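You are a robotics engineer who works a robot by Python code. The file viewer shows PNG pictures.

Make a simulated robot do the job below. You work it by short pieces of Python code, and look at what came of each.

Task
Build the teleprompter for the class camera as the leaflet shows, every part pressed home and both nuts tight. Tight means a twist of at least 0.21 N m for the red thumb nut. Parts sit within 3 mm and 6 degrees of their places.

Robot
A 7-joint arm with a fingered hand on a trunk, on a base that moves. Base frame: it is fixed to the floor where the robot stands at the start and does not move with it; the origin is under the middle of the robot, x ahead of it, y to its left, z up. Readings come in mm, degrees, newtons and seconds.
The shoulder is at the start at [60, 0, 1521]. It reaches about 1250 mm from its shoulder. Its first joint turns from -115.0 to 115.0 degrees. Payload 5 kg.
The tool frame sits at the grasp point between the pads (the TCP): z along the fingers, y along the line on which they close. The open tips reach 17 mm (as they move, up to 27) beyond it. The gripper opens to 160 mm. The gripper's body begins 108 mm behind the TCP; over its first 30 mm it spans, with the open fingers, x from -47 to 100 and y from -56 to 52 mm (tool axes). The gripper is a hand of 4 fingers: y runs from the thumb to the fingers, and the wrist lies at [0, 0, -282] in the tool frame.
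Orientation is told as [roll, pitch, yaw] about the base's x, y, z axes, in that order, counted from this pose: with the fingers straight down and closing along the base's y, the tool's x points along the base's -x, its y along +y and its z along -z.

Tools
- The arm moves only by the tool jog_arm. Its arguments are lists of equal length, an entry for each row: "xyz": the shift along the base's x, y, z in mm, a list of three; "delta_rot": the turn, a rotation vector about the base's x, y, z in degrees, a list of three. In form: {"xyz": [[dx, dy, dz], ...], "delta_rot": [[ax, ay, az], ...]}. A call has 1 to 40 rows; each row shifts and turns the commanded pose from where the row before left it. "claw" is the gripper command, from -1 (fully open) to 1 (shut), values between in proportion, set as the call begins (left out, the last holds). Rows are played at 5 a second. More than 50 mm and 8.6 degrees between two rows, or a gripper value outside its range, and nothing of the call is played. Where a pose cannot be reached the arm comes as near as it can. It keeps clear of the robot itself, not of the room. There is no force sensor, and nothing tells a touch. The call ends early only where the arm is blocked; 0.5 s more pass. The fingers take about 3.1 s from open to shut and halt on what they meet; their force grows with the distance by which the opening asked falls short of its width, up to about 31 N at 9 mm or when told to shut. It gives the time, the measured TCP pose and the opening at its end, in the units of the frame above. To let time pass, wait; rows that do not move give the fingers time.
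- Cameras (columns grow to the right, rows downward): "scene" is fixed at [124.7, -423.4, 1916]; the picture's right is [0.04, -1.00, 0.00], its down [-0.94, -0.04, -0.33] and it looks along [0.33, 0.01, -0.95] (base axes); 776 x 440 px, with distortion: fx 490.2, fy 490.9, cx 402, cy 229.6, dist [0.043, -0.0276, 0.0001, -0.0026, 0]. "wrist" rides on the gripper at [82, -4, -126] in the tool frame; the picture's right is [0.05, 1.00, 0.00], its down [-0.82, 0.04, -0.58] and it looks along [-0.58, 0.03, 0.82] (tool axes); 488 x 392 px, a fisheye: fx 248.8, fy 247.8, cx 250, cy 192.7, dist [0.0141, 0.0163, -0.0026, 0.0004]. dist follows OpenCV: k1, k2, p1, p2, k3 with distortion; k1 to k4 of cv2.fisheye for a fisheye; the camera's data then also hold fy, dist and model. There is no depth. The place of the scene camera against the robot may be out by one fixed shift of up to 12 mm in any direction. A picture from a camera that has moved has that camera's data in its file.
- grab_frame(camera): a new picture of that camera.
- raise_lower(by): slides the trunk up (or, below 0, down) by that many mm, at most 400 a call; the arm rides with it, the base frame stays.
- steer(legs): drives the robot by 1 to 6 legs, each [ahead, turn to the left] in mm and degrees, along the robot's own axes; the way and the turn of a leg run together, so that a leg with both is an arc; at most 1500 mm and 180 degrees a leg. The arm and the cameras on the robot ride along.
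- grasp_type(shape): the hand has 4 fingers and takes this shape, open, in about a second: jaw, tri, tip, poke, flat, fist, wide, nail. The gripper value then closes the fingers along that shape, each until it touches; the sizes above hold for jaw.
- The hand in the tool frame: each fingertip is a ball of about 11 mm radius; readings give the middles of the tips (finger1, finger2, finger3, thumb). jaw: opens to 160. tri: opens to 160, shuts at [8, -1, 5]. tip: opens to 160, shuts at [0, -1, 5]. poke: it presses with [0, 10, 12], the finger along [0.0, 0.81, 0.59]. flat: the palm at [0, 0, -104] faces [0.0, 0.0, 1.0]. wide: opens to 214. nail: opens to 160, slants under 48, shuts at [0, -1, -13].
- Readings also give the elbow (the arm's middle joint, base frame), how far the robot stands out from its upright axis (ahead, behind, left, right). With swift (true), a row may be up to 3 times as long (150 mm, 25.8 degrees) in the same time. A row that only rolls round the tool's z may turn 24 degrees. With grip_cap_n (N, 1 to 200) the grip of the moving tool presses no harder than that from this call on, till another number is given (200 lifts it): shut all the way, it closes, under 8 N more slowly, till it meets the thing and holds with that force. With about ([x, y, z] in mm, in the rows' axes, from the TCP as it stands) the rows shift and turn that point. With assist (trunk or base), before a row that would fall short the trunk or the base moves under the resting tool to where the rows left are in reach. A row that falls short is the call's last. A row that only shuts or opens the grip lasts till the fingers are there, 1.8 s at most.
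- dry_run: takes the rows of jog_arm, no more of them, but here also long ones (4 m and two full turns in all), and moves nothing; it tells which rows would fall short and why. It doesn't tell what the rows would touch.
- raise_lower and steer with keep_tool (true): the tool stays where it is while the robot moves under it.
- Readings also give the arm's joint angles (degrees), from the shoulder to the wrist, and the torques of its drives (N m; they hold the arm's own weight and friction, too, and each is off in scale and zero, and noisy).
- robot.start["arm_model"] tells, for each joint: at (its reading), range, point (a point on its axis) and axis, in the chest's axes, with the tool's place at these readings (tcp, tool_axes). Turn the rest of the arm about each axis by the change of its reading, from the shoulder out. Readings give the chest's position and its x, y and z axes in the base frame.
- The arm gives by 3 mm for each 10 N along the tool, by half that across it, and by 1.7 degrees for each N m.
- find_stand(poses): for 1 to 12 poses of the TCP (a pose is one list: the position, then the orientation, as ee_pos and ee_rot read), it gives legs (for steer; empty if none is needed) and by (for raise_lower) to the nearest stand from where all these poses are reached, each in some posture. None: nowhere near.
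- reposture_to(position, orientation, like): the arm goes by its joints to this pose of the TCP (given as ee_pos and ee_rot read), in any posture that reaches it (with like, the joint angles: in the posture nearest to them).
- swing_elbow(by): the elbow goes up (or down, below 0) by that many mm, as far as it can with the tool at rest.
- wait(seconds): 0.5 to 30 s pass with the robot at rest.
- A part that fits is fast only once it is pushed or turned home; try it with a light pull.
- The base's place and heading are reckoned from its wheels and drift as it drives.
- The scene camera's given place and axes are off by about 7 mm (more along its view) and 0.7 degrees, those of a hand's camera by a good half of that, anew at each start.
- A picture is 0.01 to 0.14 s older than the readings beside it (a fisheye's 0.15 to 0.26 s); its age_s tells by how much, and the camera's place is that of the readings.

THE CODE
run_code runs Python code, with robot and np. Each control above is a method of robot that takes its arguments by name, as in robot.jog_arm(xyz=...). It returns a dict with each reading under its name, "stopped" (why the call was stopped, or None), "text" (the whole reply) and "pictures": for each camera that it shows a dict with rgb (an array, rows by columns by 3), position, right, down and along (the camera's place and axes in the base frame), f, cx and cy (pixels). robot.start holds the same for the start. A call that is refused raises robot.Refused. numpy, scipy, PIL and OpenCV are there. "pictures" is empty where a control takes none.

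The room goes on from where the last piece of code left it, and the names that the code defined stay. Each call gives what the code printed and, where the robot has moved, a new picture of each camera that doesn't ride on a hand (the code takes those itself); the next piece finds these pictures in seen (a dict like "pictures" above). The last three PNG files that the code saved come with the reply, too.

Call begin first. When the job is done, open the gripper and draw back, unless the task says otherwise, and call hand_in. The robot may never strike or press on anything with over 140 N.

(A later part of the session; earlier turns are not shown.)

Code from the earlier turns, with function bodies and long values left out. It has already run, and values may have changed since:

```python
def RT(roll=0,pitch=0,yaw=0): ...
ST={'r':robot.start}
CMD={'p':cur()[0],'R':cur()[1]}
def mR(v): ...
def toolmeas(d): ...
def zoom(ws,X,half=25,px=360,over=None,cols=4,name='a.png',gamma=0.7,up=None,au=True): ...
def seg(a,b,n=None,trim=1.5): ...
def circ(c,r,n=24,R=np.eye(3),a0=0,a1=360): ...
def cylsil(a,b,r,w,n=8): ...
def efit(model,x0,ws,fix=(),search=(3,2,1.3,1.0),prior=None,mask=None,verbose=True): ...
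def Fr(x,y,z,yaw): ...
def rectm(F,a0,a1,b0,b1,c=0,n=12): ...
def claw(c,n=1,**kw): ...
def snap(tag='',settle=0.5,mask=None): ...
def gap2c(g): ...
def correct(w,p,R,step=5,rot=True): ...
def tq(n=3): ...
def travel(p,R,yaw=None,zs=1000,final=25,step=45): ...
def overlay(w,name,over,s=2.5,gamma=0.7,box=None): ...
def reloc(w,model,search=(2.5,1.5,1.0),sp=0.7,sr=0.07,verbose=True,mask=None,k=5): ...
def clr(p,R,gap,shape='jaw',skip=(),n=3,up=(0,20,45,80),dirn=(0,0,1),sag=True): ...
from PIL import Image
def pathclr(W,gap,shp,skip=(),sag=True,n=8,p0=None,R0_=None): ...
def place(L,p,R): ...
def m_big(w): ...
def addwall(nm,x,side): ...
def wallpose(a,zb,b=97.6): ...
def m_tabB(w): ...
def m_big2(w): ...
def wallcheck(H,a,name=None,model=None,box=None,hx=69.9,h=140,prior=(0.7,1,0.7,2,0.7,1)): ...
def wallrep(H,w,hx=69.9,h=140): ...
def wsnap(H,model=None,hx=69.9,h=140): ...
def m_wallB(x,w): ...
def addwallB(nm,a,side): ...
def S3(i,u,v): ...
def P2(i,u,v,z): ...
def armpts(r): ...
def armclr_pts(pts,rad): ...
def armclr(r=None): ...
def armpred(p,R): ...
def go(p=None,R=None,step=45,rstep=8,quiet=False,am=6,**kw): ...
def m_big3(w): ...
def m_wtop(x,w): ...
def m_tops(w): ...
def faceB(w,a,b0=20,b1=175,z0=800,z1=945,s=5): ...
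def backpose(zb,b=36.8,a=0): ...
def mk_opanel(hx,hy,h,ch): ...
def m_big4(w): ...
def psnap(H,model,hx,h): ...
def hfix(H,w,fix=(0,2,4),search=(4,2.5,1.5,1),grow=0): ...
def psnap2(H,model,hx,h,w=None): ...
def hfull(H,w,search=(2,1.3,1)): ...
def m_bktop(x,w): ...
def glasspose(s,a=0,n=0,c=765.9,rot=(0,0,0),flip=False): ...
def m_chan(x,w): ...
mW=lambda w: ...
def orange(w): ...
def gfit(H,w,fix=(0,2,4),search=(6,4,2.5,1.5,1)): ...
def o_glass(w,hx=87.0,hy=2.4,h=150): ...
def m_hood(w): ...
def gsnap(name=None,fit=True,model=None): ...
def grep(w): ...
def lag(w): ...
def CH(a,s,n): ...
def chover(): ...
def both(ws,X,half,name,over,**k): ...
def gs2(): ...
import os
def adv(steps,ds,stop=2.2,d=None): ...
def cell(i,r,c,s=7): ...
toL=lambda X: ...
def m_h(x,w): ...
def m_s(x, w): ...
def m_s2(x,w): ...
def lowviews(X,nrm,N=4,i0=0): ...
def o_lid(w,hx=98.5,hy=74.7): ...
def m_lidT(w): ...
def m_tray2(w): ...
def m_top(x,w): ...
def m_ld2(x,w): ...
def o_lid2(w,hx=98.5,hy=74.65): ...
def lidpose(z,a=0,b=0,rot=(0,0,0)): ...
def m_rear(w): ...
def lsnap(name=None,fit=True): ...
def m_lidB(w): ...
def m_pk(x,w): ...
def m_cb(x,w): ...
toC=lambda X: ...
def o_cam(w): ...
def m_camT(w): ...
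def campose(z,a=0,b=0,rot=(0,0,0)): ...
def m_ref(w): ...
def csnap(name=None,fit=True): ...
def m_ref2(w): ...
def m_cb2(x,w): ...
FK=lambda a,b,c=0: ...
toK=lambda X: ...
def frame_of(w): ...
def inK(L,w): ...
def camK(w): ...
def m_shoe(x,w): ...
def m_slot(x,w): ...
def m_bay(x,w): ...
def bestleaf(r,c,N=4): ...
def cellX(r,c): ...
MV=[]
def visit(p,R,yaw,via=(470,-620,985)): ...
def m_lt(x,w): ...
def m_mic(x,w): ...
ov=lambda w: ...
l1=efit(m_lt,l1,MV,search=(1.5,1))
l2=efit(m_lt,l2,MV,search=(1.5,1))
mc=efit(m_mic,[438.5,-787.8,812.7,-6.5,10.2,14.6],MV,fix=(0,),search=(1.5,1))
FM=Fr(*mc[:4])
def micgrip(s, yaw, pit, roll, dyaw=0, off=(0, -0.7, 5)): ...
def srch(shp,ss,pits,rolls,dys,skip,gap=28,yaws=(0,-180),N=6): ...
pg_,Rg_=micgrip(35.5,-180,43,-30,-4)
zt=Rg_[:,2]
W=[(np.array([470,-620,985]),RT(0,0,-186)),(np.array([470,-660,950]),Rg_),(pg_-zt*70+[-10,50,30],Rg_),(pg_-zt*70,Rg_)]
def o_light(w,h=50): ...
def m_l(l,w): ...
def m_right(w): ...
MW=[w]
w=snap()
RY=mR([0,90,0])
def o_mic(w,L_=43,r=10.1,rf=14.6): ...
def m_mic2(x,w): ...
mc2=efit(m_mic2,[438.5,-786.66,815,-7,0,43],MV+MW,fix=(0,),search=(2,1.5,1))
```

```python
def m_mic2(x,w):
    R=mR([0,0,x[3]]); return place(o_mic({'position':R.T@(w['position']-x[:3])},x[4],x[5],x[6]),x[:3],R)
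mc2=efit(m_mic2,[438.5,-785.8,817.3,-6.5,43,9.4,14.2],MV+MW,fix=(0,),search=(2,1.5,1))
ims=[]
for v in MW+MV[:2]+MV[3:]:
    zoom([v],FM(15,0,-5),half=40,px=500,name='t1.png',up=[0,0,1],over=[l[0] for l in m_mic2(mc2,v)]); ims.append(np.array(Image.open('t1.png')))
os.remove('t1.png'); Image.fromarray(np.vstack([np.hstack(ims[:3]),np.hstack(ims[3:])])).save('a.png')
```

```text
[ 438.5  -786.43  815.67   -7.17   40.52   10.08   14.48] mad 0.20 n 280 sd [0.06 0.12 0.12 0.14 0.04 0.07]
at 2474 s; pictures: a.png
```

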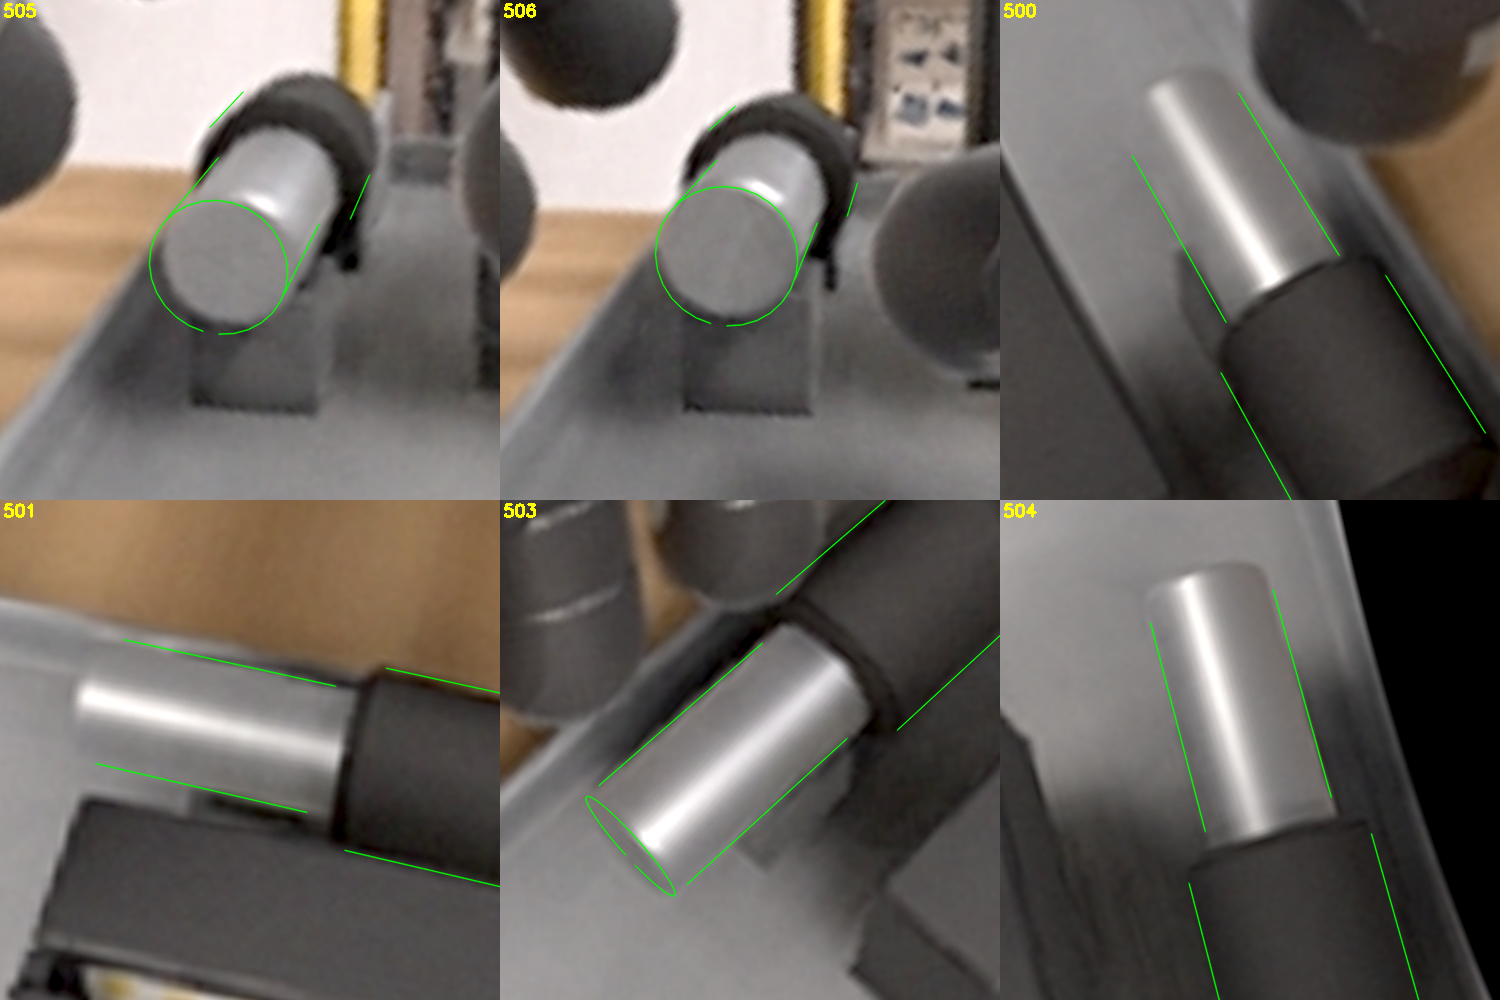

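```python
mc[:4]=[438.5,-786.3,816.1,-6.8]; FM=Fr(*mc[:4]); RM=mR([0,0,mc[3]]); toM=lambda X:(np.array(X)-mc[:3])@RM
pg_,Rg_=micgrip(35,-180,43,-30,-4); zt=Rg_[:,2]
def m_micT(w): return m_mic2([*mc[:4],42,9.8,14.5],w)
def tipsM(w): return toM(w['tp']+w['tips']@w['tR'].T)
correct(w,pg_-zt*14,Rg_,step=5); w=snap(); reloc(w,lambda w:m_right(w)+m_micT(w)); print(tipsM(w),w['tq'])
correct(w,pg_,Rg_,step=3); w=snap(); reloc(w,lambda w:m_right(w)+m_micT(w)); print(tipsM(w),w['tq']); overlay(w,'g.png',[l[0] for l in m_right(w)+m_micT(w)],gamma=0.6)
T=tipsM(w); d=T[1]-T[3]; d/=np.linalg.norm(d); print('miss',np.cross(d,[1,0,0])@T[1]/np.linalg.norm(np.cross(d,[1,0,0])),'mid',(T[1]+T[3])/2)
```

```text
reloc [ 0.49  0.69 -0.34 -0.01 -0.   -0.  ] mad 0.29 n 119 true-cmd [ 1.34 -0.51 -0.72] [ 0.3  -0.09  0.15]
[[ 63.36 -26.98   2.34]
 [ 41.41 -15.55  20.18]
 [ 20.65  -4.06  38.72]
 [ 44.05  28.22  -5.56]] [  1.09 -51.46  -9.31 -12.85  -1.13   0.54   0.19]
reloc [ 0.81  1.12  0.3  -0.    0.   -0.01] mad 0.22 n 109 true-cmd [ 1.76 -1.22 -0.35] [ 0.43 -0.17  0.13]
[[ 55.74 -33.9   -5.29]
 [ 33.77 -22.48  12.53]
 [ 12.99 -10.99  31.06]
 [ 36.41  21.29 -13.2 ]] [ -1.06 -51.12  -9.17 -10.52  -1.46   0.51   0.09]
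miss -0.5882439700205642 mid [35.09 -0.59 -0.33]
at 2477 s; pictures: scene, g.png
```

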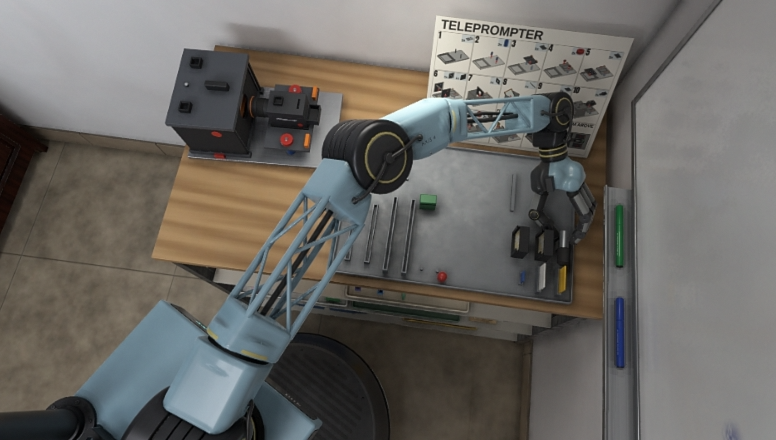

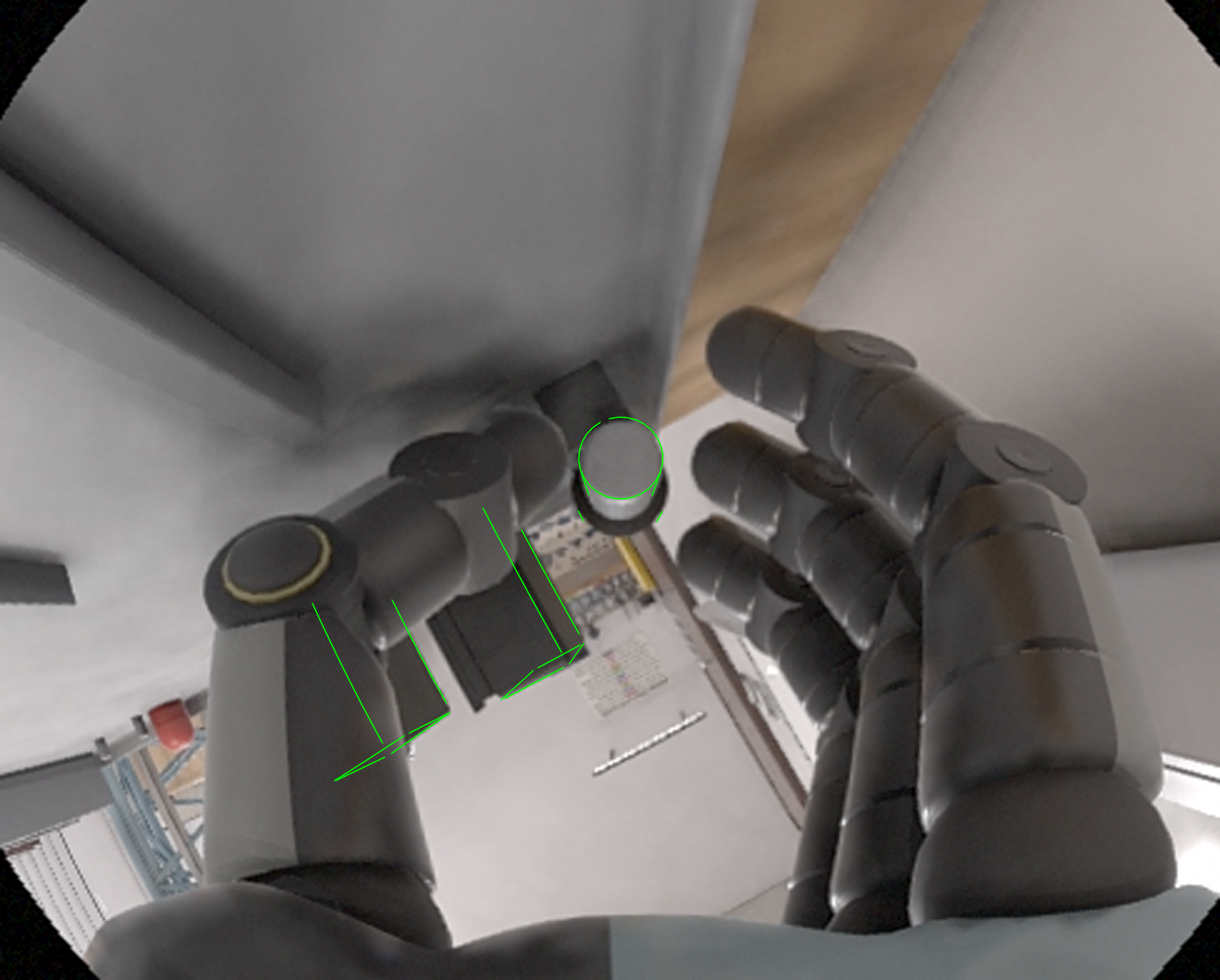

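```python
go(CMD['p']-Rg_[:,1]*1.1+[0,0,0.5],step=2,quiet=True)
claw(1,1,grip_cap_n=6); claw(1,2); w=snap(); print(w['gap'],w['tips'].ravel())
claw(1,3,grip_cap_n=18); w=snap(); reloc(w,m_right); print(w['gap'],w['tips'].ravel(),tipsM(w),w['tq']); overlay(w,'g.png',[l[0] for l in m_right(w)+m_micT(w)],gamma=0.6)
```

```text
11.9 [ 29.6  14.4   6.6   0.1  18.6   6.5 -29.8   8.9   6.5   0.2 -20.6   4.1]
reloc [ 0.31  0.76 -0.14 -0.   -0.   -0.  ] mad 0.18 n 49 true-cmd [ 1.09 -1.01 -0.51] [-0.06 -0.07  0.19]
11.2 [ 29.6  14.4   6.6   0.2  18.1   6.3 -31.    7.6   4.7   0.2 -19.7   4.2] [[ 54.27 -24.61 -10.12]
 [ 33.63 -16.02   9.34]
 [ 12.97   5.72  23.  ]
 [ 35.99  16.61  -9.72]] [  0.55 -50.87  -8.76 -13.14  -0.76   0.5   -0.22]
at 2482 s; pictures: scene, g.png
```

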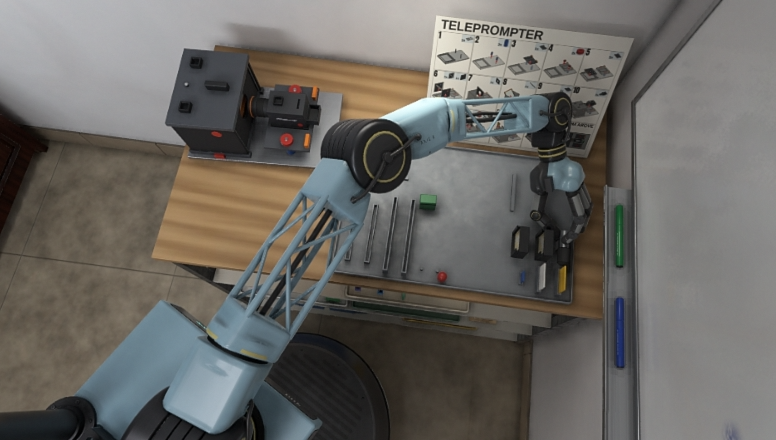

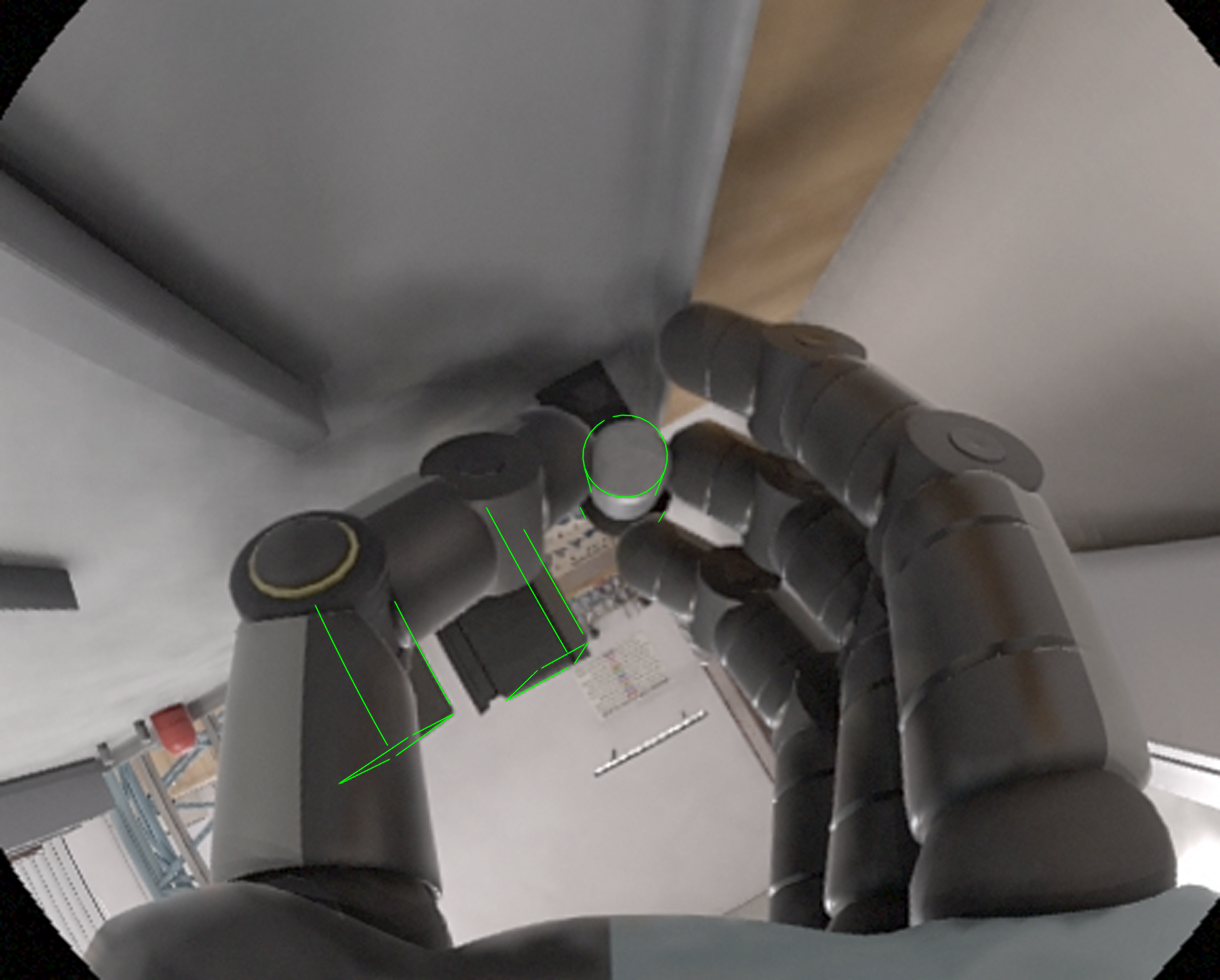

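```python
wG=w; MW=[w]
for dz in(4,6,8):
    go(CMD['p']+[0,0,dz],step=2,quiet=True); w=snap(); reloc(w,m_right); MW.append(w); print(w['gap'],w['tips'].ravel(),w['tq'][1])
ims=[]
for v in MW:
    zoom([v],v['tp']+v['tR']@[5,0,15],half=35,px=450,name='t1.png',up=[0,0,1],gamma=0.6); ims.append(np.array(Image.open('t1.png')))
os.remove('t1.png'); Image.fromarray(np.hstack(ims)).save('a.png')
```

```text
reloc [ 0.35  1.07 -0.56 -0.   -0.   -0.  ] mad 0.17 n 45 true-cmd [ 1.03 -1.52 -3.57] [ 0.08 -0.19 -0.04]
10.5 [ 30.5  14.4   7.1   0.2  18.1   6.3 -29.5   4.3   3.8   0.2 -19.7   4.2] -57.65
reloc [ 0.13  0.6  -0.07 -0.   -0.    0.  ] mad 0.15 n 17 true-cmd [ 0.82 -0.47 -2.48] [-0.04 -0.27 -0.02]
10.5 [ 30.5  14.4   7.1   0.2  18.1   6.3 -30.4   3.4   2.6   0.2 -19.7   4.2] -56.3
reloc [-0.01 -0.26 -0.89 -0.   -0.    0.  ] mad 0.13 n 13 true-cmd [ 1.21 -0.83 -1.13] [-0.26 -0.31  0.05]
10.7 [ 30.5  14.4   7.1   0.1  17.1   6.4 -30.4   3.4   2.6   0.2 -21.1   3.7] -57.78
at 2489 s; pictures: scene, a.png
```

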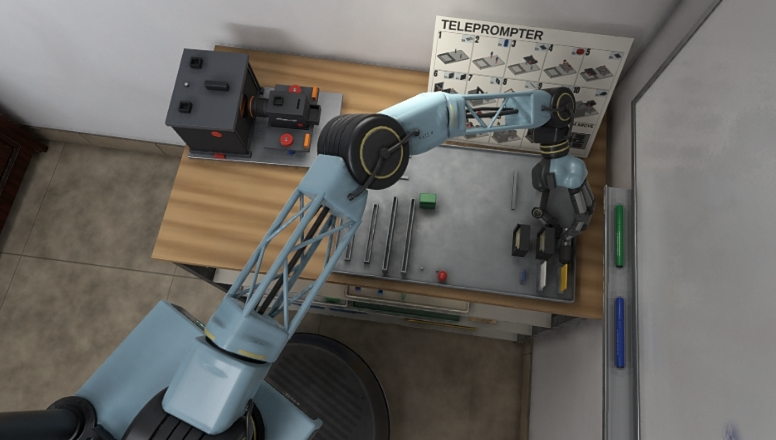

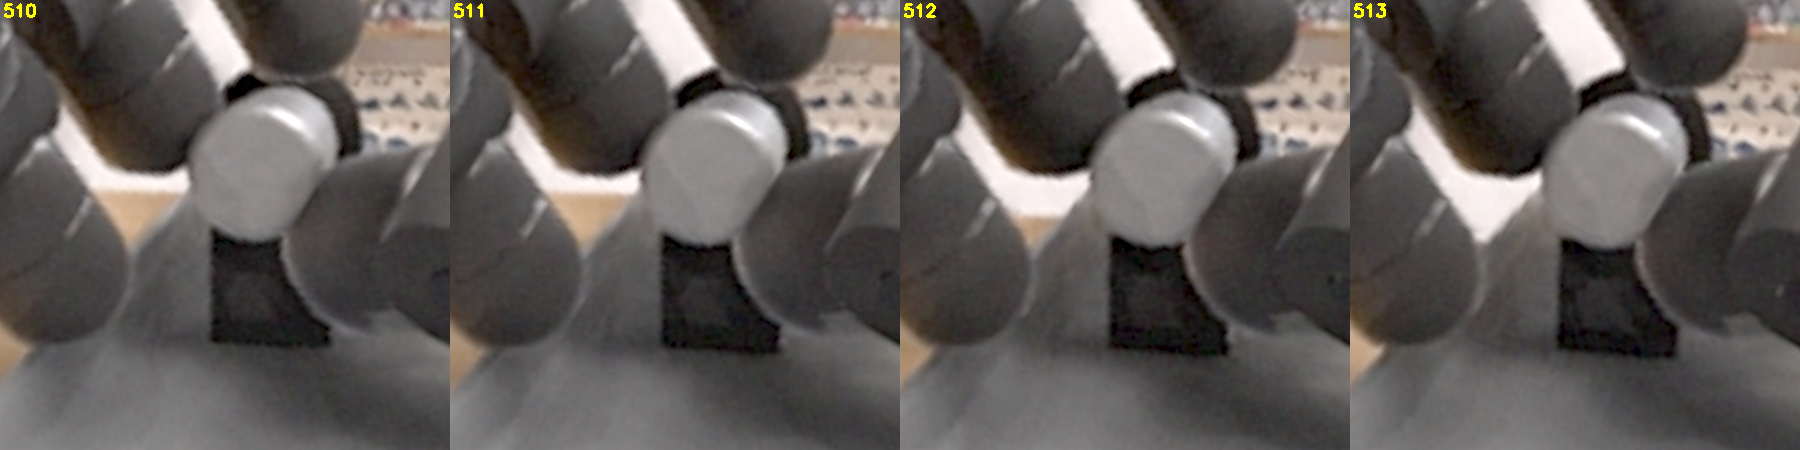

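```python
go(CMD['p']+[0,0,-18],step=1.5,quiet=True); w=snap(); reloc(w,m_right); print(w['gap'],w['tips'].ravel(),w['tq'],tipsM(w)); overlay(w,'g.png',[l[0] for l in m_right(w)+m_micT(w)],gamma=0.6)
```

```text
reloc [-0.1  -0.18 -0.12 -0.    0.    0.  ] mad 0.17 n 59 true-cmd [ 1.35 -0.42  1.12] [-0.13 -0.16 -0.06]
10.5 [ 30.6  13.6   7.4   0.1  17.1   6.4 -30.4   3.4   2.6   0.2 -21.1   3.7] [  1.53 -53.75 -10.92 -11.51  -2.1    0.25  -0.41] [[ 54.53 -24.08  -9.93]
 [ 33.62 -14.52  10.44]
 [ 15.17  10.54  23.24]
 [ 36.66  18.59  -8.56]]
at 2495 s; pictures: scene, g.png
```

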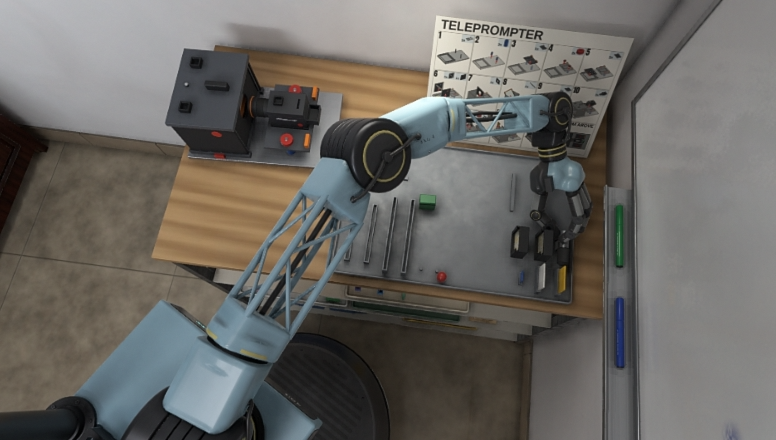

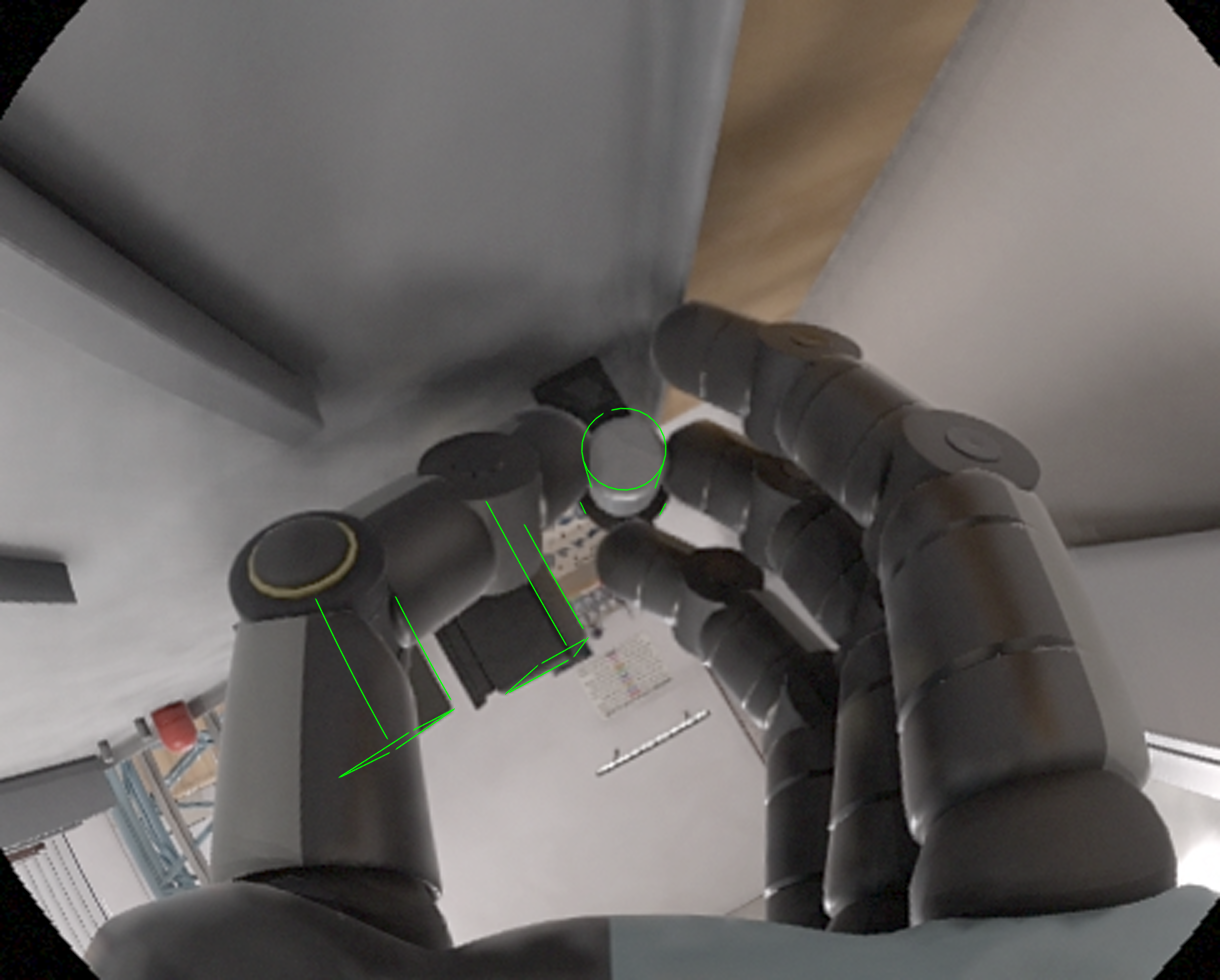

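```python
claw(gap2c(30),2,grip_cap_n=200); w=snap(); reloc(w,m_right); print(w['gap'],w['tq'],tipsM(w))
wa=w
go(CMD['p']-zt*30,step=5,quiet=True); w=snap(); reloc(w,m_right); overlay(w,'g.png',[l[0] for l in m_right(w)+m_micT(w)],gamma=0.6)
for v in (wa,w): print(efit(m_mic2,[*mc[:4],42,9.5,14.5],[v],fix=(0,3,4,6),search=(2,1.5,1)))
```

```text
reloc [-0.03  0.56  0.34 -0.    0.   -0.  ] mad 0.18 n 67 true-cmd [ 0.53 -0.85 -0.06] [ 0.22 -0.17  0.15]
29.9 [ -0.8  -52.83 -10.65 -10.71  -1.22   0.71  -0.05] [[ 53.75 -34.1   -2.95]
 [ 32.91 -22.36  14.15]
 [ 11.96  -9.36  30.79]
 [ 35.77  23.85 -13.33]]
reloc [-0.15 -0.65 -0.11 -0.    0.    0.  ] mad 0.21 n 99 true-cmd [ 1.14 -1.32  0.37] [ 0.21 -0.2   0.16]
[ 438.5  -786.28  816.     -6.8    42.     10.52   14.5 ] mad 0.20 n 51 sd [0.11 0.12 0.1 ]
[ 438.5  -786.28  816.     -6.8    42.     10.52   14.5 ]
[ 438.5  -786.96  816.03   -6.8    42.     10.37   14.5 ] mad 0.22 n 52 sd [0.1  0.14 0.09]
[ 438.5  -786.96  816.03   -6.8    42.     10.37   14.5 ]
at 2499 s; pictures: scene, g.png
```

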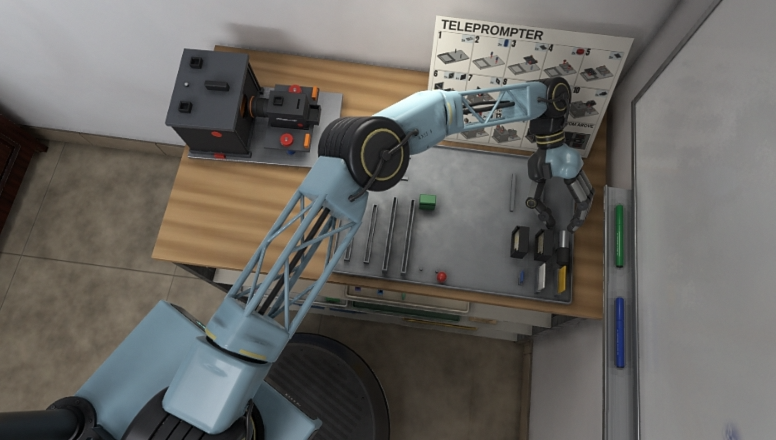

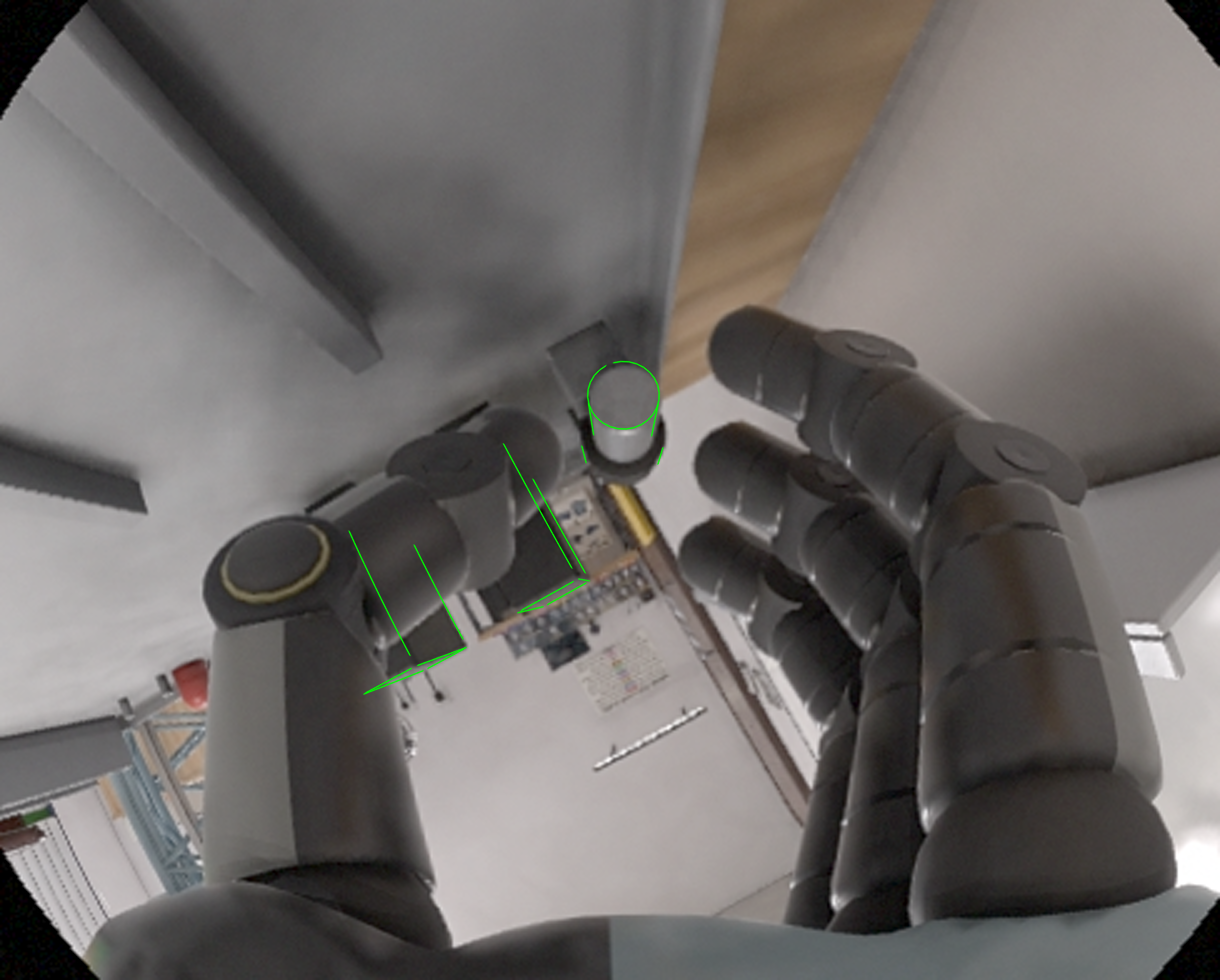

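```python
pg_,Rg_=micgrip(34.5,-180,48,-31,-4,off=(0,-1.0,5)); zt=Rg_[:,2]
print(clr(pg_,Rg_,28,'jaw',up=(0,18),sag=False,skip=('mic',),n=5))
correct(w,pg_-zt*18,Rg_,step=5); w=snap(); reloc(w,lambda w:m_right(w)+m_micT(w)); print(tipsM(w),w['tq'])
correct(w,pg_,Rg_,step=3); w=snap(); reloc(w,lambda w:m_right(w)+m_micT(w)); print(tipsM(w),w['tq'])
T=tipsM(w); d=T[1]-T[3]; d/=np.linalg.norm(d); print('miss',np.cross(d,[1,0,0])@T[1]/np.linalg.norm(np.cross(d,[1,0,0])),'mid',(T[1]+T[3])/2)
overlay(w,'g.png',[l[0] for l in m_right(w)+m_micT(w)],gamma=0.6)
```

```text
[(3.4, 'light2'), (3.7, 'rim1'), (5.8, 'table'), (6.0, 'ledge'), (6.1, 'mhold')]
reloc [-0.04 -0.14 -0.04 -0.   -0.   -0.  ] mad 0.18 n 123 true-cmd [-0.1  -0.18  0.78] [ 0.22 -0.24  0.26]
[[ 64.64 -28.64   5.82]
 [ 45.69 -15.86  24.32]
 [ 26.65  -1.84  42.36]
 [ 48.35  29.93  -3.88]] [  0.   -52.77  -9.52 -10.89  -1.22   0.28  -0.1 ]
reloc [ 0.3  -0.92  0.02 -0.   -0.   -0.  ] mad 0.14 n 114 true-cmd [ 1.07 -0.5   0.27] [ 0.14 -0.26  0.32]
[[ 53.36 -35.89  -4.86]
 [ 34.43 -23.07  13.62]
 [ 15.4   -8.99  31.64]
 [ 37.13  22.68 -14.64]] [  0.57 -53.84  -7.64 -10.09  -1.22   0.82  -0.22]
miss -0.5356210246540022 mid [35.78 -0.19 -0.51]
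at 2503 s; pictures: scene, g.png
```

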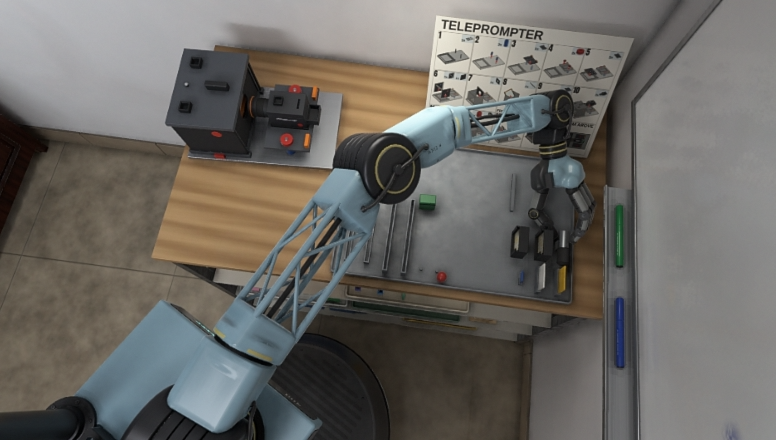

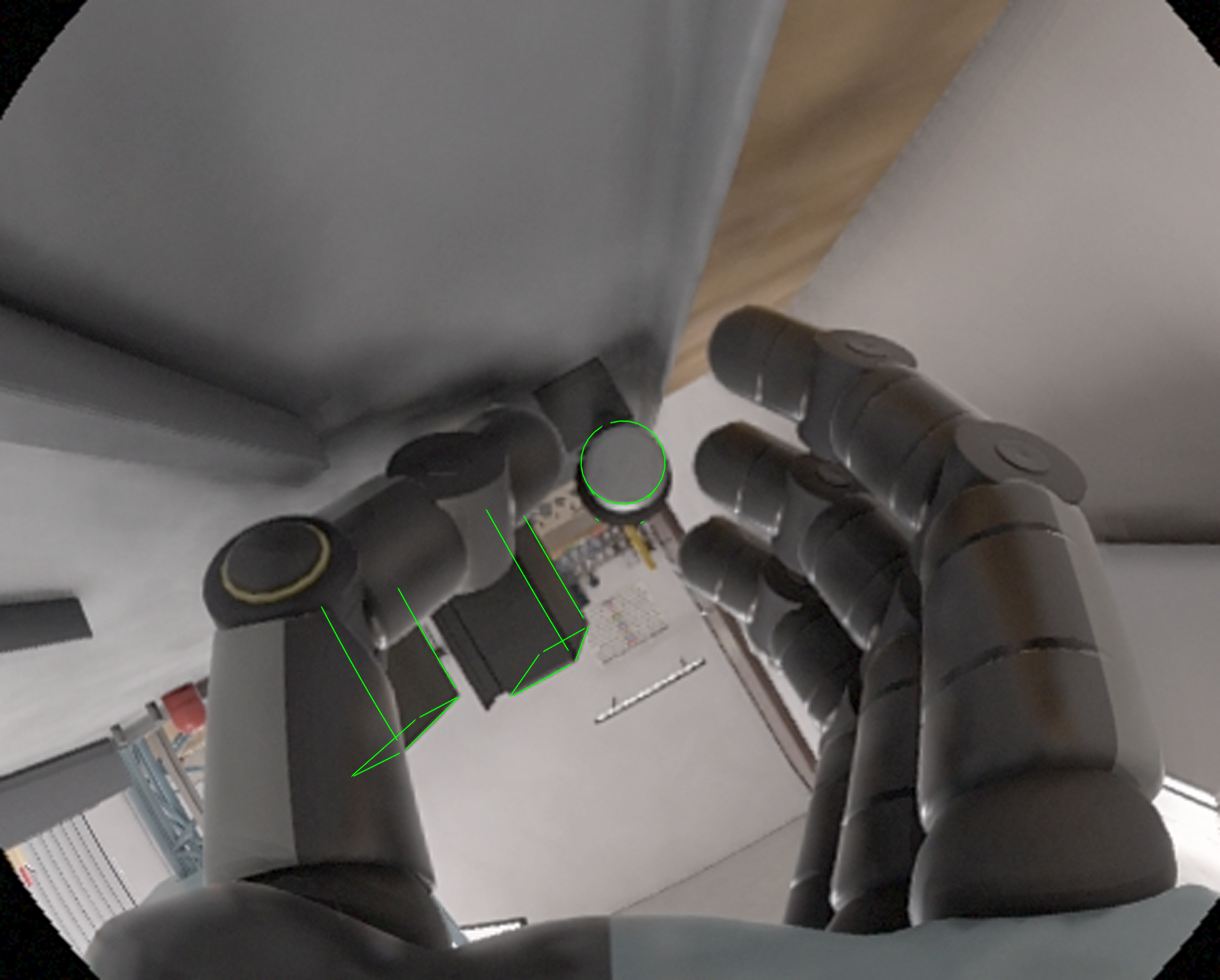

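```python
go(CMD['p']+RM@[-1,0.2,0.5],step=2,quiet=True)
claw(gap2c(20),2); claw(gap2c(11),3); w=snap(); reloc(w,m_right); print(w['gap'],w['tips'].ravel(),tipsM(w),tq(2)); MW=[w]; wG=w
def micstrip(MW,name='a.png',half=35):
    ims=[]
    for v in MW:
        zoom([v],v['tp']+v['tR']@[5,0,15],half=half,px=450,name='t1.png',up=[0,0,1],gamma=0.6); ims.append(np.array(Image.open('t1.png')))
    os.remove('t1.png'); Image.fromarray(np.hstack(ims)).save(name)
for dz in(1.5,1.5):
    go(CMD['p']+[0,0,dz],step=1.5,quiet=True); w=snap(); reloc(w,m_right); MW.append(w); print(w['gap'],w['tips'].ravel(),tq(2)[1],toolmeas(w)[0]-w['cmd_p'],toM(w['tp']))
micstrip(MW)
```

```text
reloc [-0.05 -0.39  0.51  0.   -0.    0.  ] mad 0.10 n 58 true-cmd [ 0.92 -0.45 -0.73] [-0.03 -0.36  0.34]
14.9 [ 30.5  15.7   5.9  -0.1  18.4   6.5 -30.2  13.1   4.3   0.3 -20.4   3.4] [[ 53.14 -27.37 -11.68]
 [ 32.95 -16.66   8.86]
 [ 15.39   1.47  26.23]
 [ 36.36  16.67 -10.95]] [  1.05 -54.34 -10.47 -10.99  -2.21   0.59  -0.12]
reloc [ 0.25  1.12 -0.29 -0.   -0.   -0.  ] mad 0.11 n 54 true-cmd [ 1.06 -0.56 -1.47] [ 0.05 -0.33  0.32]
15.1 [ 30.5  15.7   5.9  -0.1  18.4   6.5 -30.2  13.1   4.3   0.3 -20.4   3.4] -57.35 [ 0.81 -1.68 -1.18] [38.52  0.8   3.03]
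reloc [ 0.54  0.96  0.68 -0.    0.   -0.  ] mad 0.11 n 55 true-cmd [ 0.19  0.03 -2.42] [ 0.13 -0.3   0.29]
14.5 [ 30.5  15.9   6.   -0.1  18.4   6.5 -30.2  13.1   4.3   0.3 -20.4   3.4] -56.355 [-0.34 -0.93 -3.1 ] [37.59  1.28  3.58]
at 2517 s; pictures: scene, a.png
```

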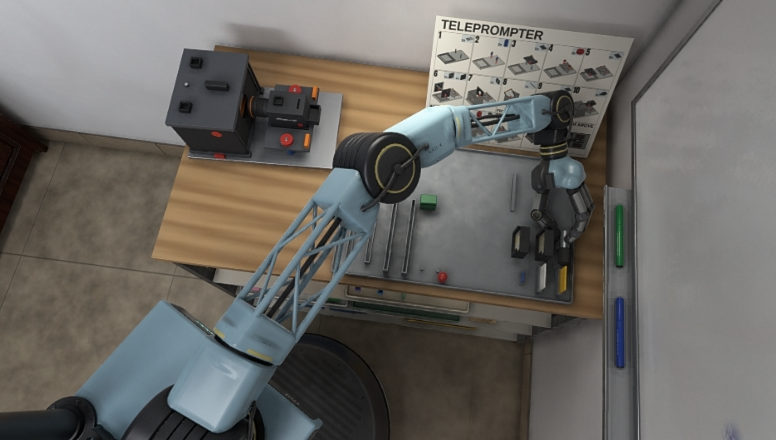

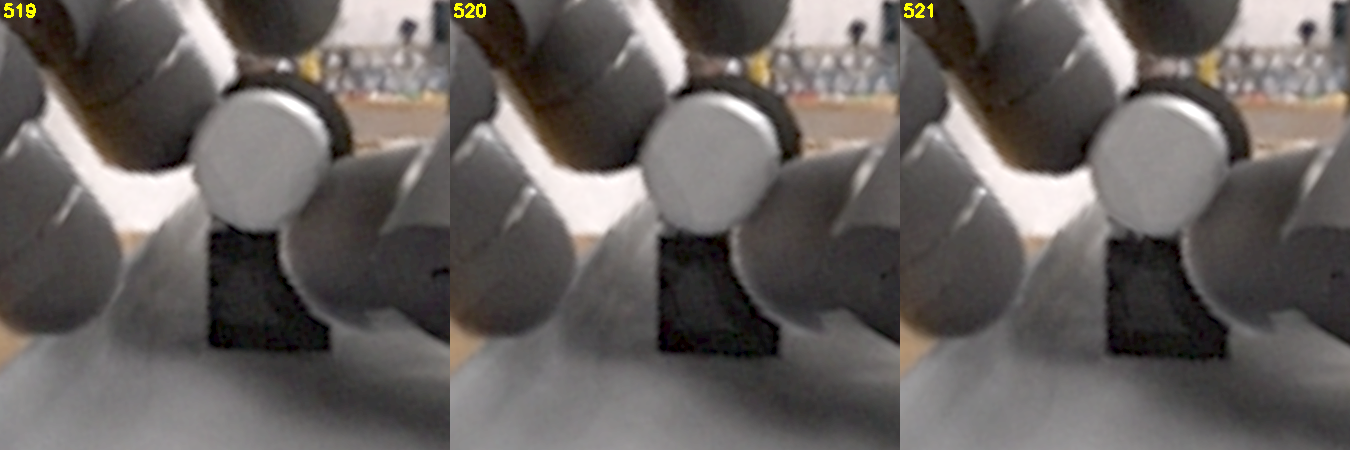

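```python
def mstep(d,rot=(0,0,0),ref=m_right):
    P=CMD['p']+CMD['R']@[0,-1,5]; Q=mR(RM@np.array(rot,float)); 
    go(P+RM@np.array(d,float)+Q@(CMD['p']-P),Q@CMD['R'],step=1.5,rstep=1.5,quiet=True); w=snap(); reloc(w,ref,verbose=False); MW.append(w)
    print('gap',w['gap'],'tq',tq(2)[:5],'lag',(toolmeas(w)[0]-w['cmd_p'])@RM,(w['tp']-w['cmd_p'])@RM,'pinch',toM(w['tp']+w['tR']@[0,-1,5])); return w
MW=[w]
w=mstep([1.0,0,0],(0,2,0)); w=mstep([0.7,0,0],(0,2,0)); w=mstep([0,0,1.5]); micstrip(MW)
```

```text
gap 12.7 tq [ -1.57 -52.88  -7.11 -10.7   -1.04] lag [ 1.9  -1.36 -0.39] [ 2.14  0.49 -0.45] pinch [36.7   0.86  2.29]
gap 13.2 tq [ -2.15 -52.12  -7.12 -11.11  -0.77] lag [ 0.99  0.56 -0.26] [ 1.07  0.9  -0.22] pinch [36.37  1.25  2.49]
gap 13.2 tq [ -1.81 -53.13  -8.48 -11.68  -1.21] lag [ 0.6  -0.33 -0.48] [ 0.61  0.63 -1.25] pinch [35.9   0.99  2.96]
at 2527 s; pictures: scene, a.png
```

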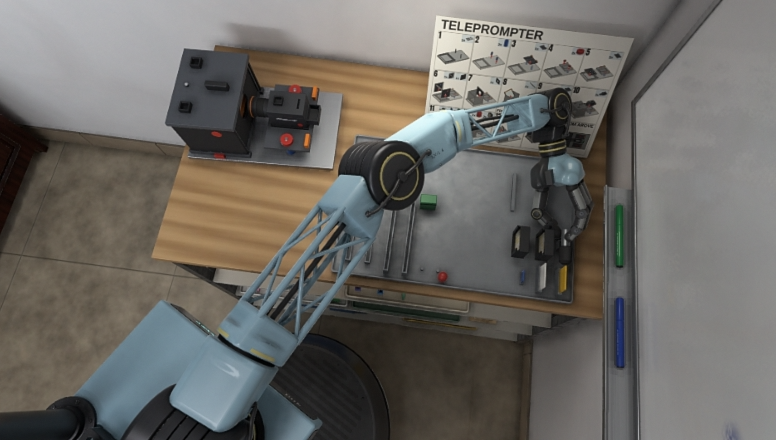

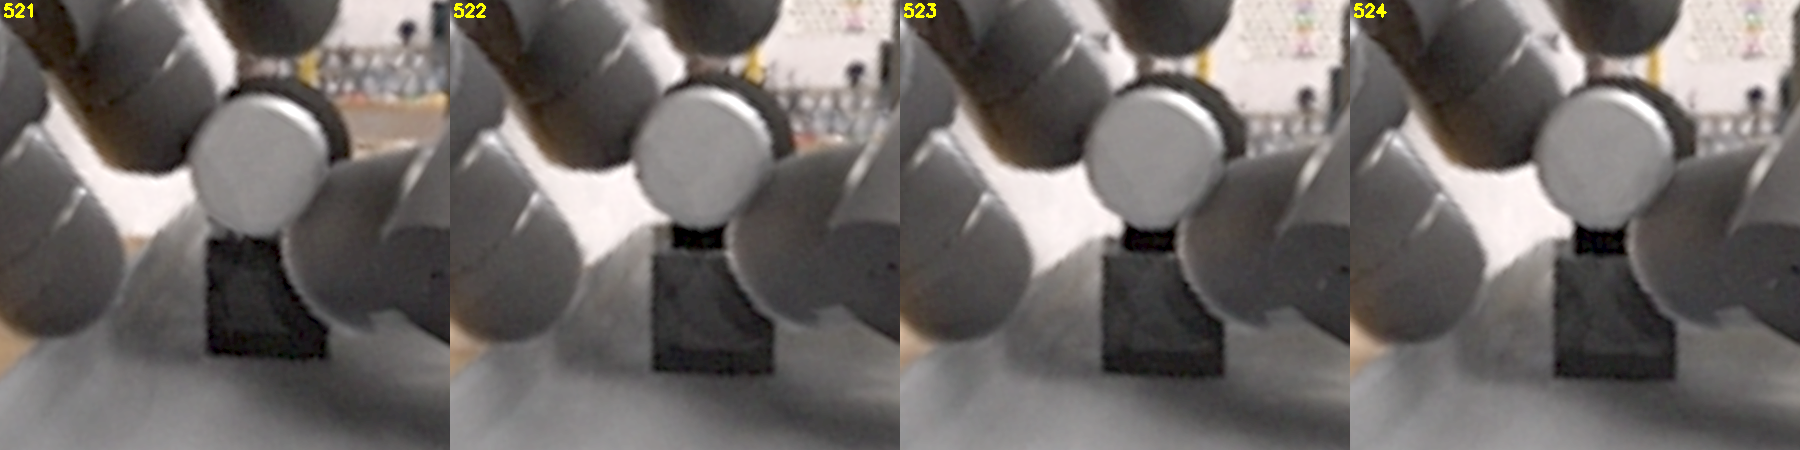

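```python
MW=[w]
for k in range(4):
    w=mstep([0.6 if k==0 else 0,0,2.2]); lg=((toolmeas(w)[0]+w['tp'])/2-w['cmd_p'])[2]
    if lg<-2.0: break
micstrip(MW[-4:])
```

```text
gap 12.8 tq [ -0.85 -56.03  -7.85 -11.59  -1.32] lag [ 0.66 -0.84 -1.44] [ 0.95  0.82 -1.34] pinch [36.85  1.18  5.07]
gap 12.8 tq [ -1.75 -53.64  -8.04 -12.66  -1.38] lag [ 1.11 -0.78  0.53] [ 1.19  0.42 -0.43] pinch [37.09  0.79  8.18]
gap 12.8 tq [ -0.05 -53.84  -7.64 -11.6   -1.5 ] lag [ 0.62 -0.46 -0.88] [ 0.74  0.3  -0.71] pinch [36.63  0.67 10.11]
gap 12.8 tq [ -0.79 -52.74  -8.35 -12.04  -1.61] lag [ 1.03 -1.41  0.02] [ 1.24 -0.09 -0.48] pinch [37.13  0.28 12.54]
at 2536 s; pictures: scene, a.png
```

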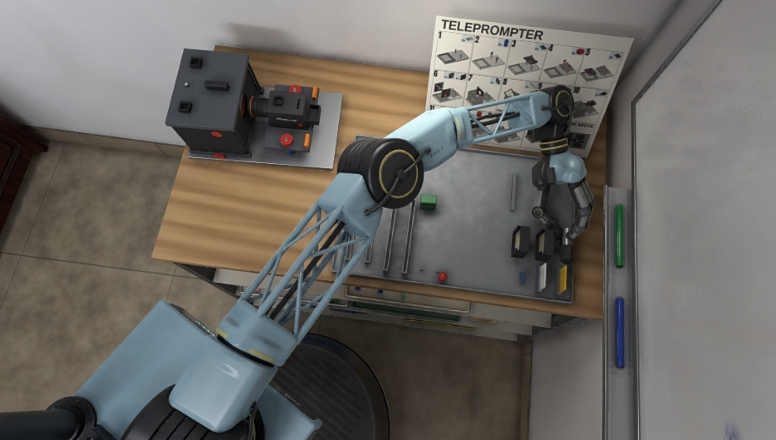

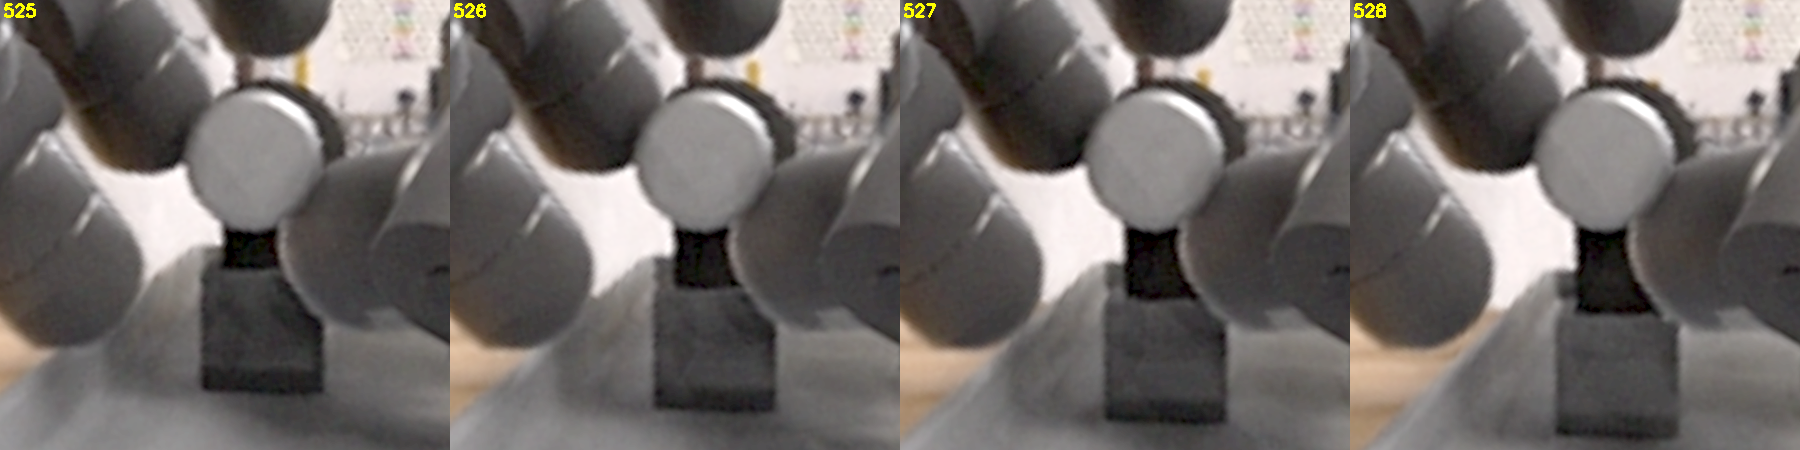

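```python
for dz in(0,4,8,12): print(dz,clr(w['tp']+[0,0,dz],w['tR'],14,'jaw',up=(0,),sag=False,skip=('mic','foam')))
MW=[w]
for k in range(3):
    w=mstep([0,0,2.6]); lg=((toolmeas(w)[0]+w['tp'])/2-w['cmd_p'])[2]
    if lg<-2.0: break
micstrip(MW[-4:],half=45)
```

```text
0 [(8.5, 'light2'), (10.9, 'rim1'), (13.9, 'mhold')]
4 [(8.5, 'light2'), (14.0, 'ledge'), (14.9, 'rim1')]
8 [(8.5, 'light2'), (11.7, 'ledge'), (18.9, 'rim1')]
12 [(8.5, 'light2'), (10.0, 'ledge'), (21.4, 'light2r1')]
gap 12.8 tq [ -0.17 -54.5   -9.84 -12.29  -1.28] lag [ 1.4  -1.09 -0.56] [ 1.59  0.12 -0.7 ] pinch [37.48  0.49 14.91]
gap 12.4 tq [ -1.01 -52.84  -9.32 -11.54  -1.38] lag [-0.21 -0.65 -1.49] [-0.02 -0.03 -0.63] pinch [35.87  0.33 17.57]
gap 12.5 tq [ -0.08 -52.87  -8.71 -11.84  -1.39] lag [ 1.54 -1.49 -0.88] [ 1.65 -1.07 -0.48] pinch [37.54 -0.7  20.33]
at 2543 s; pictures: scene, a.png
```

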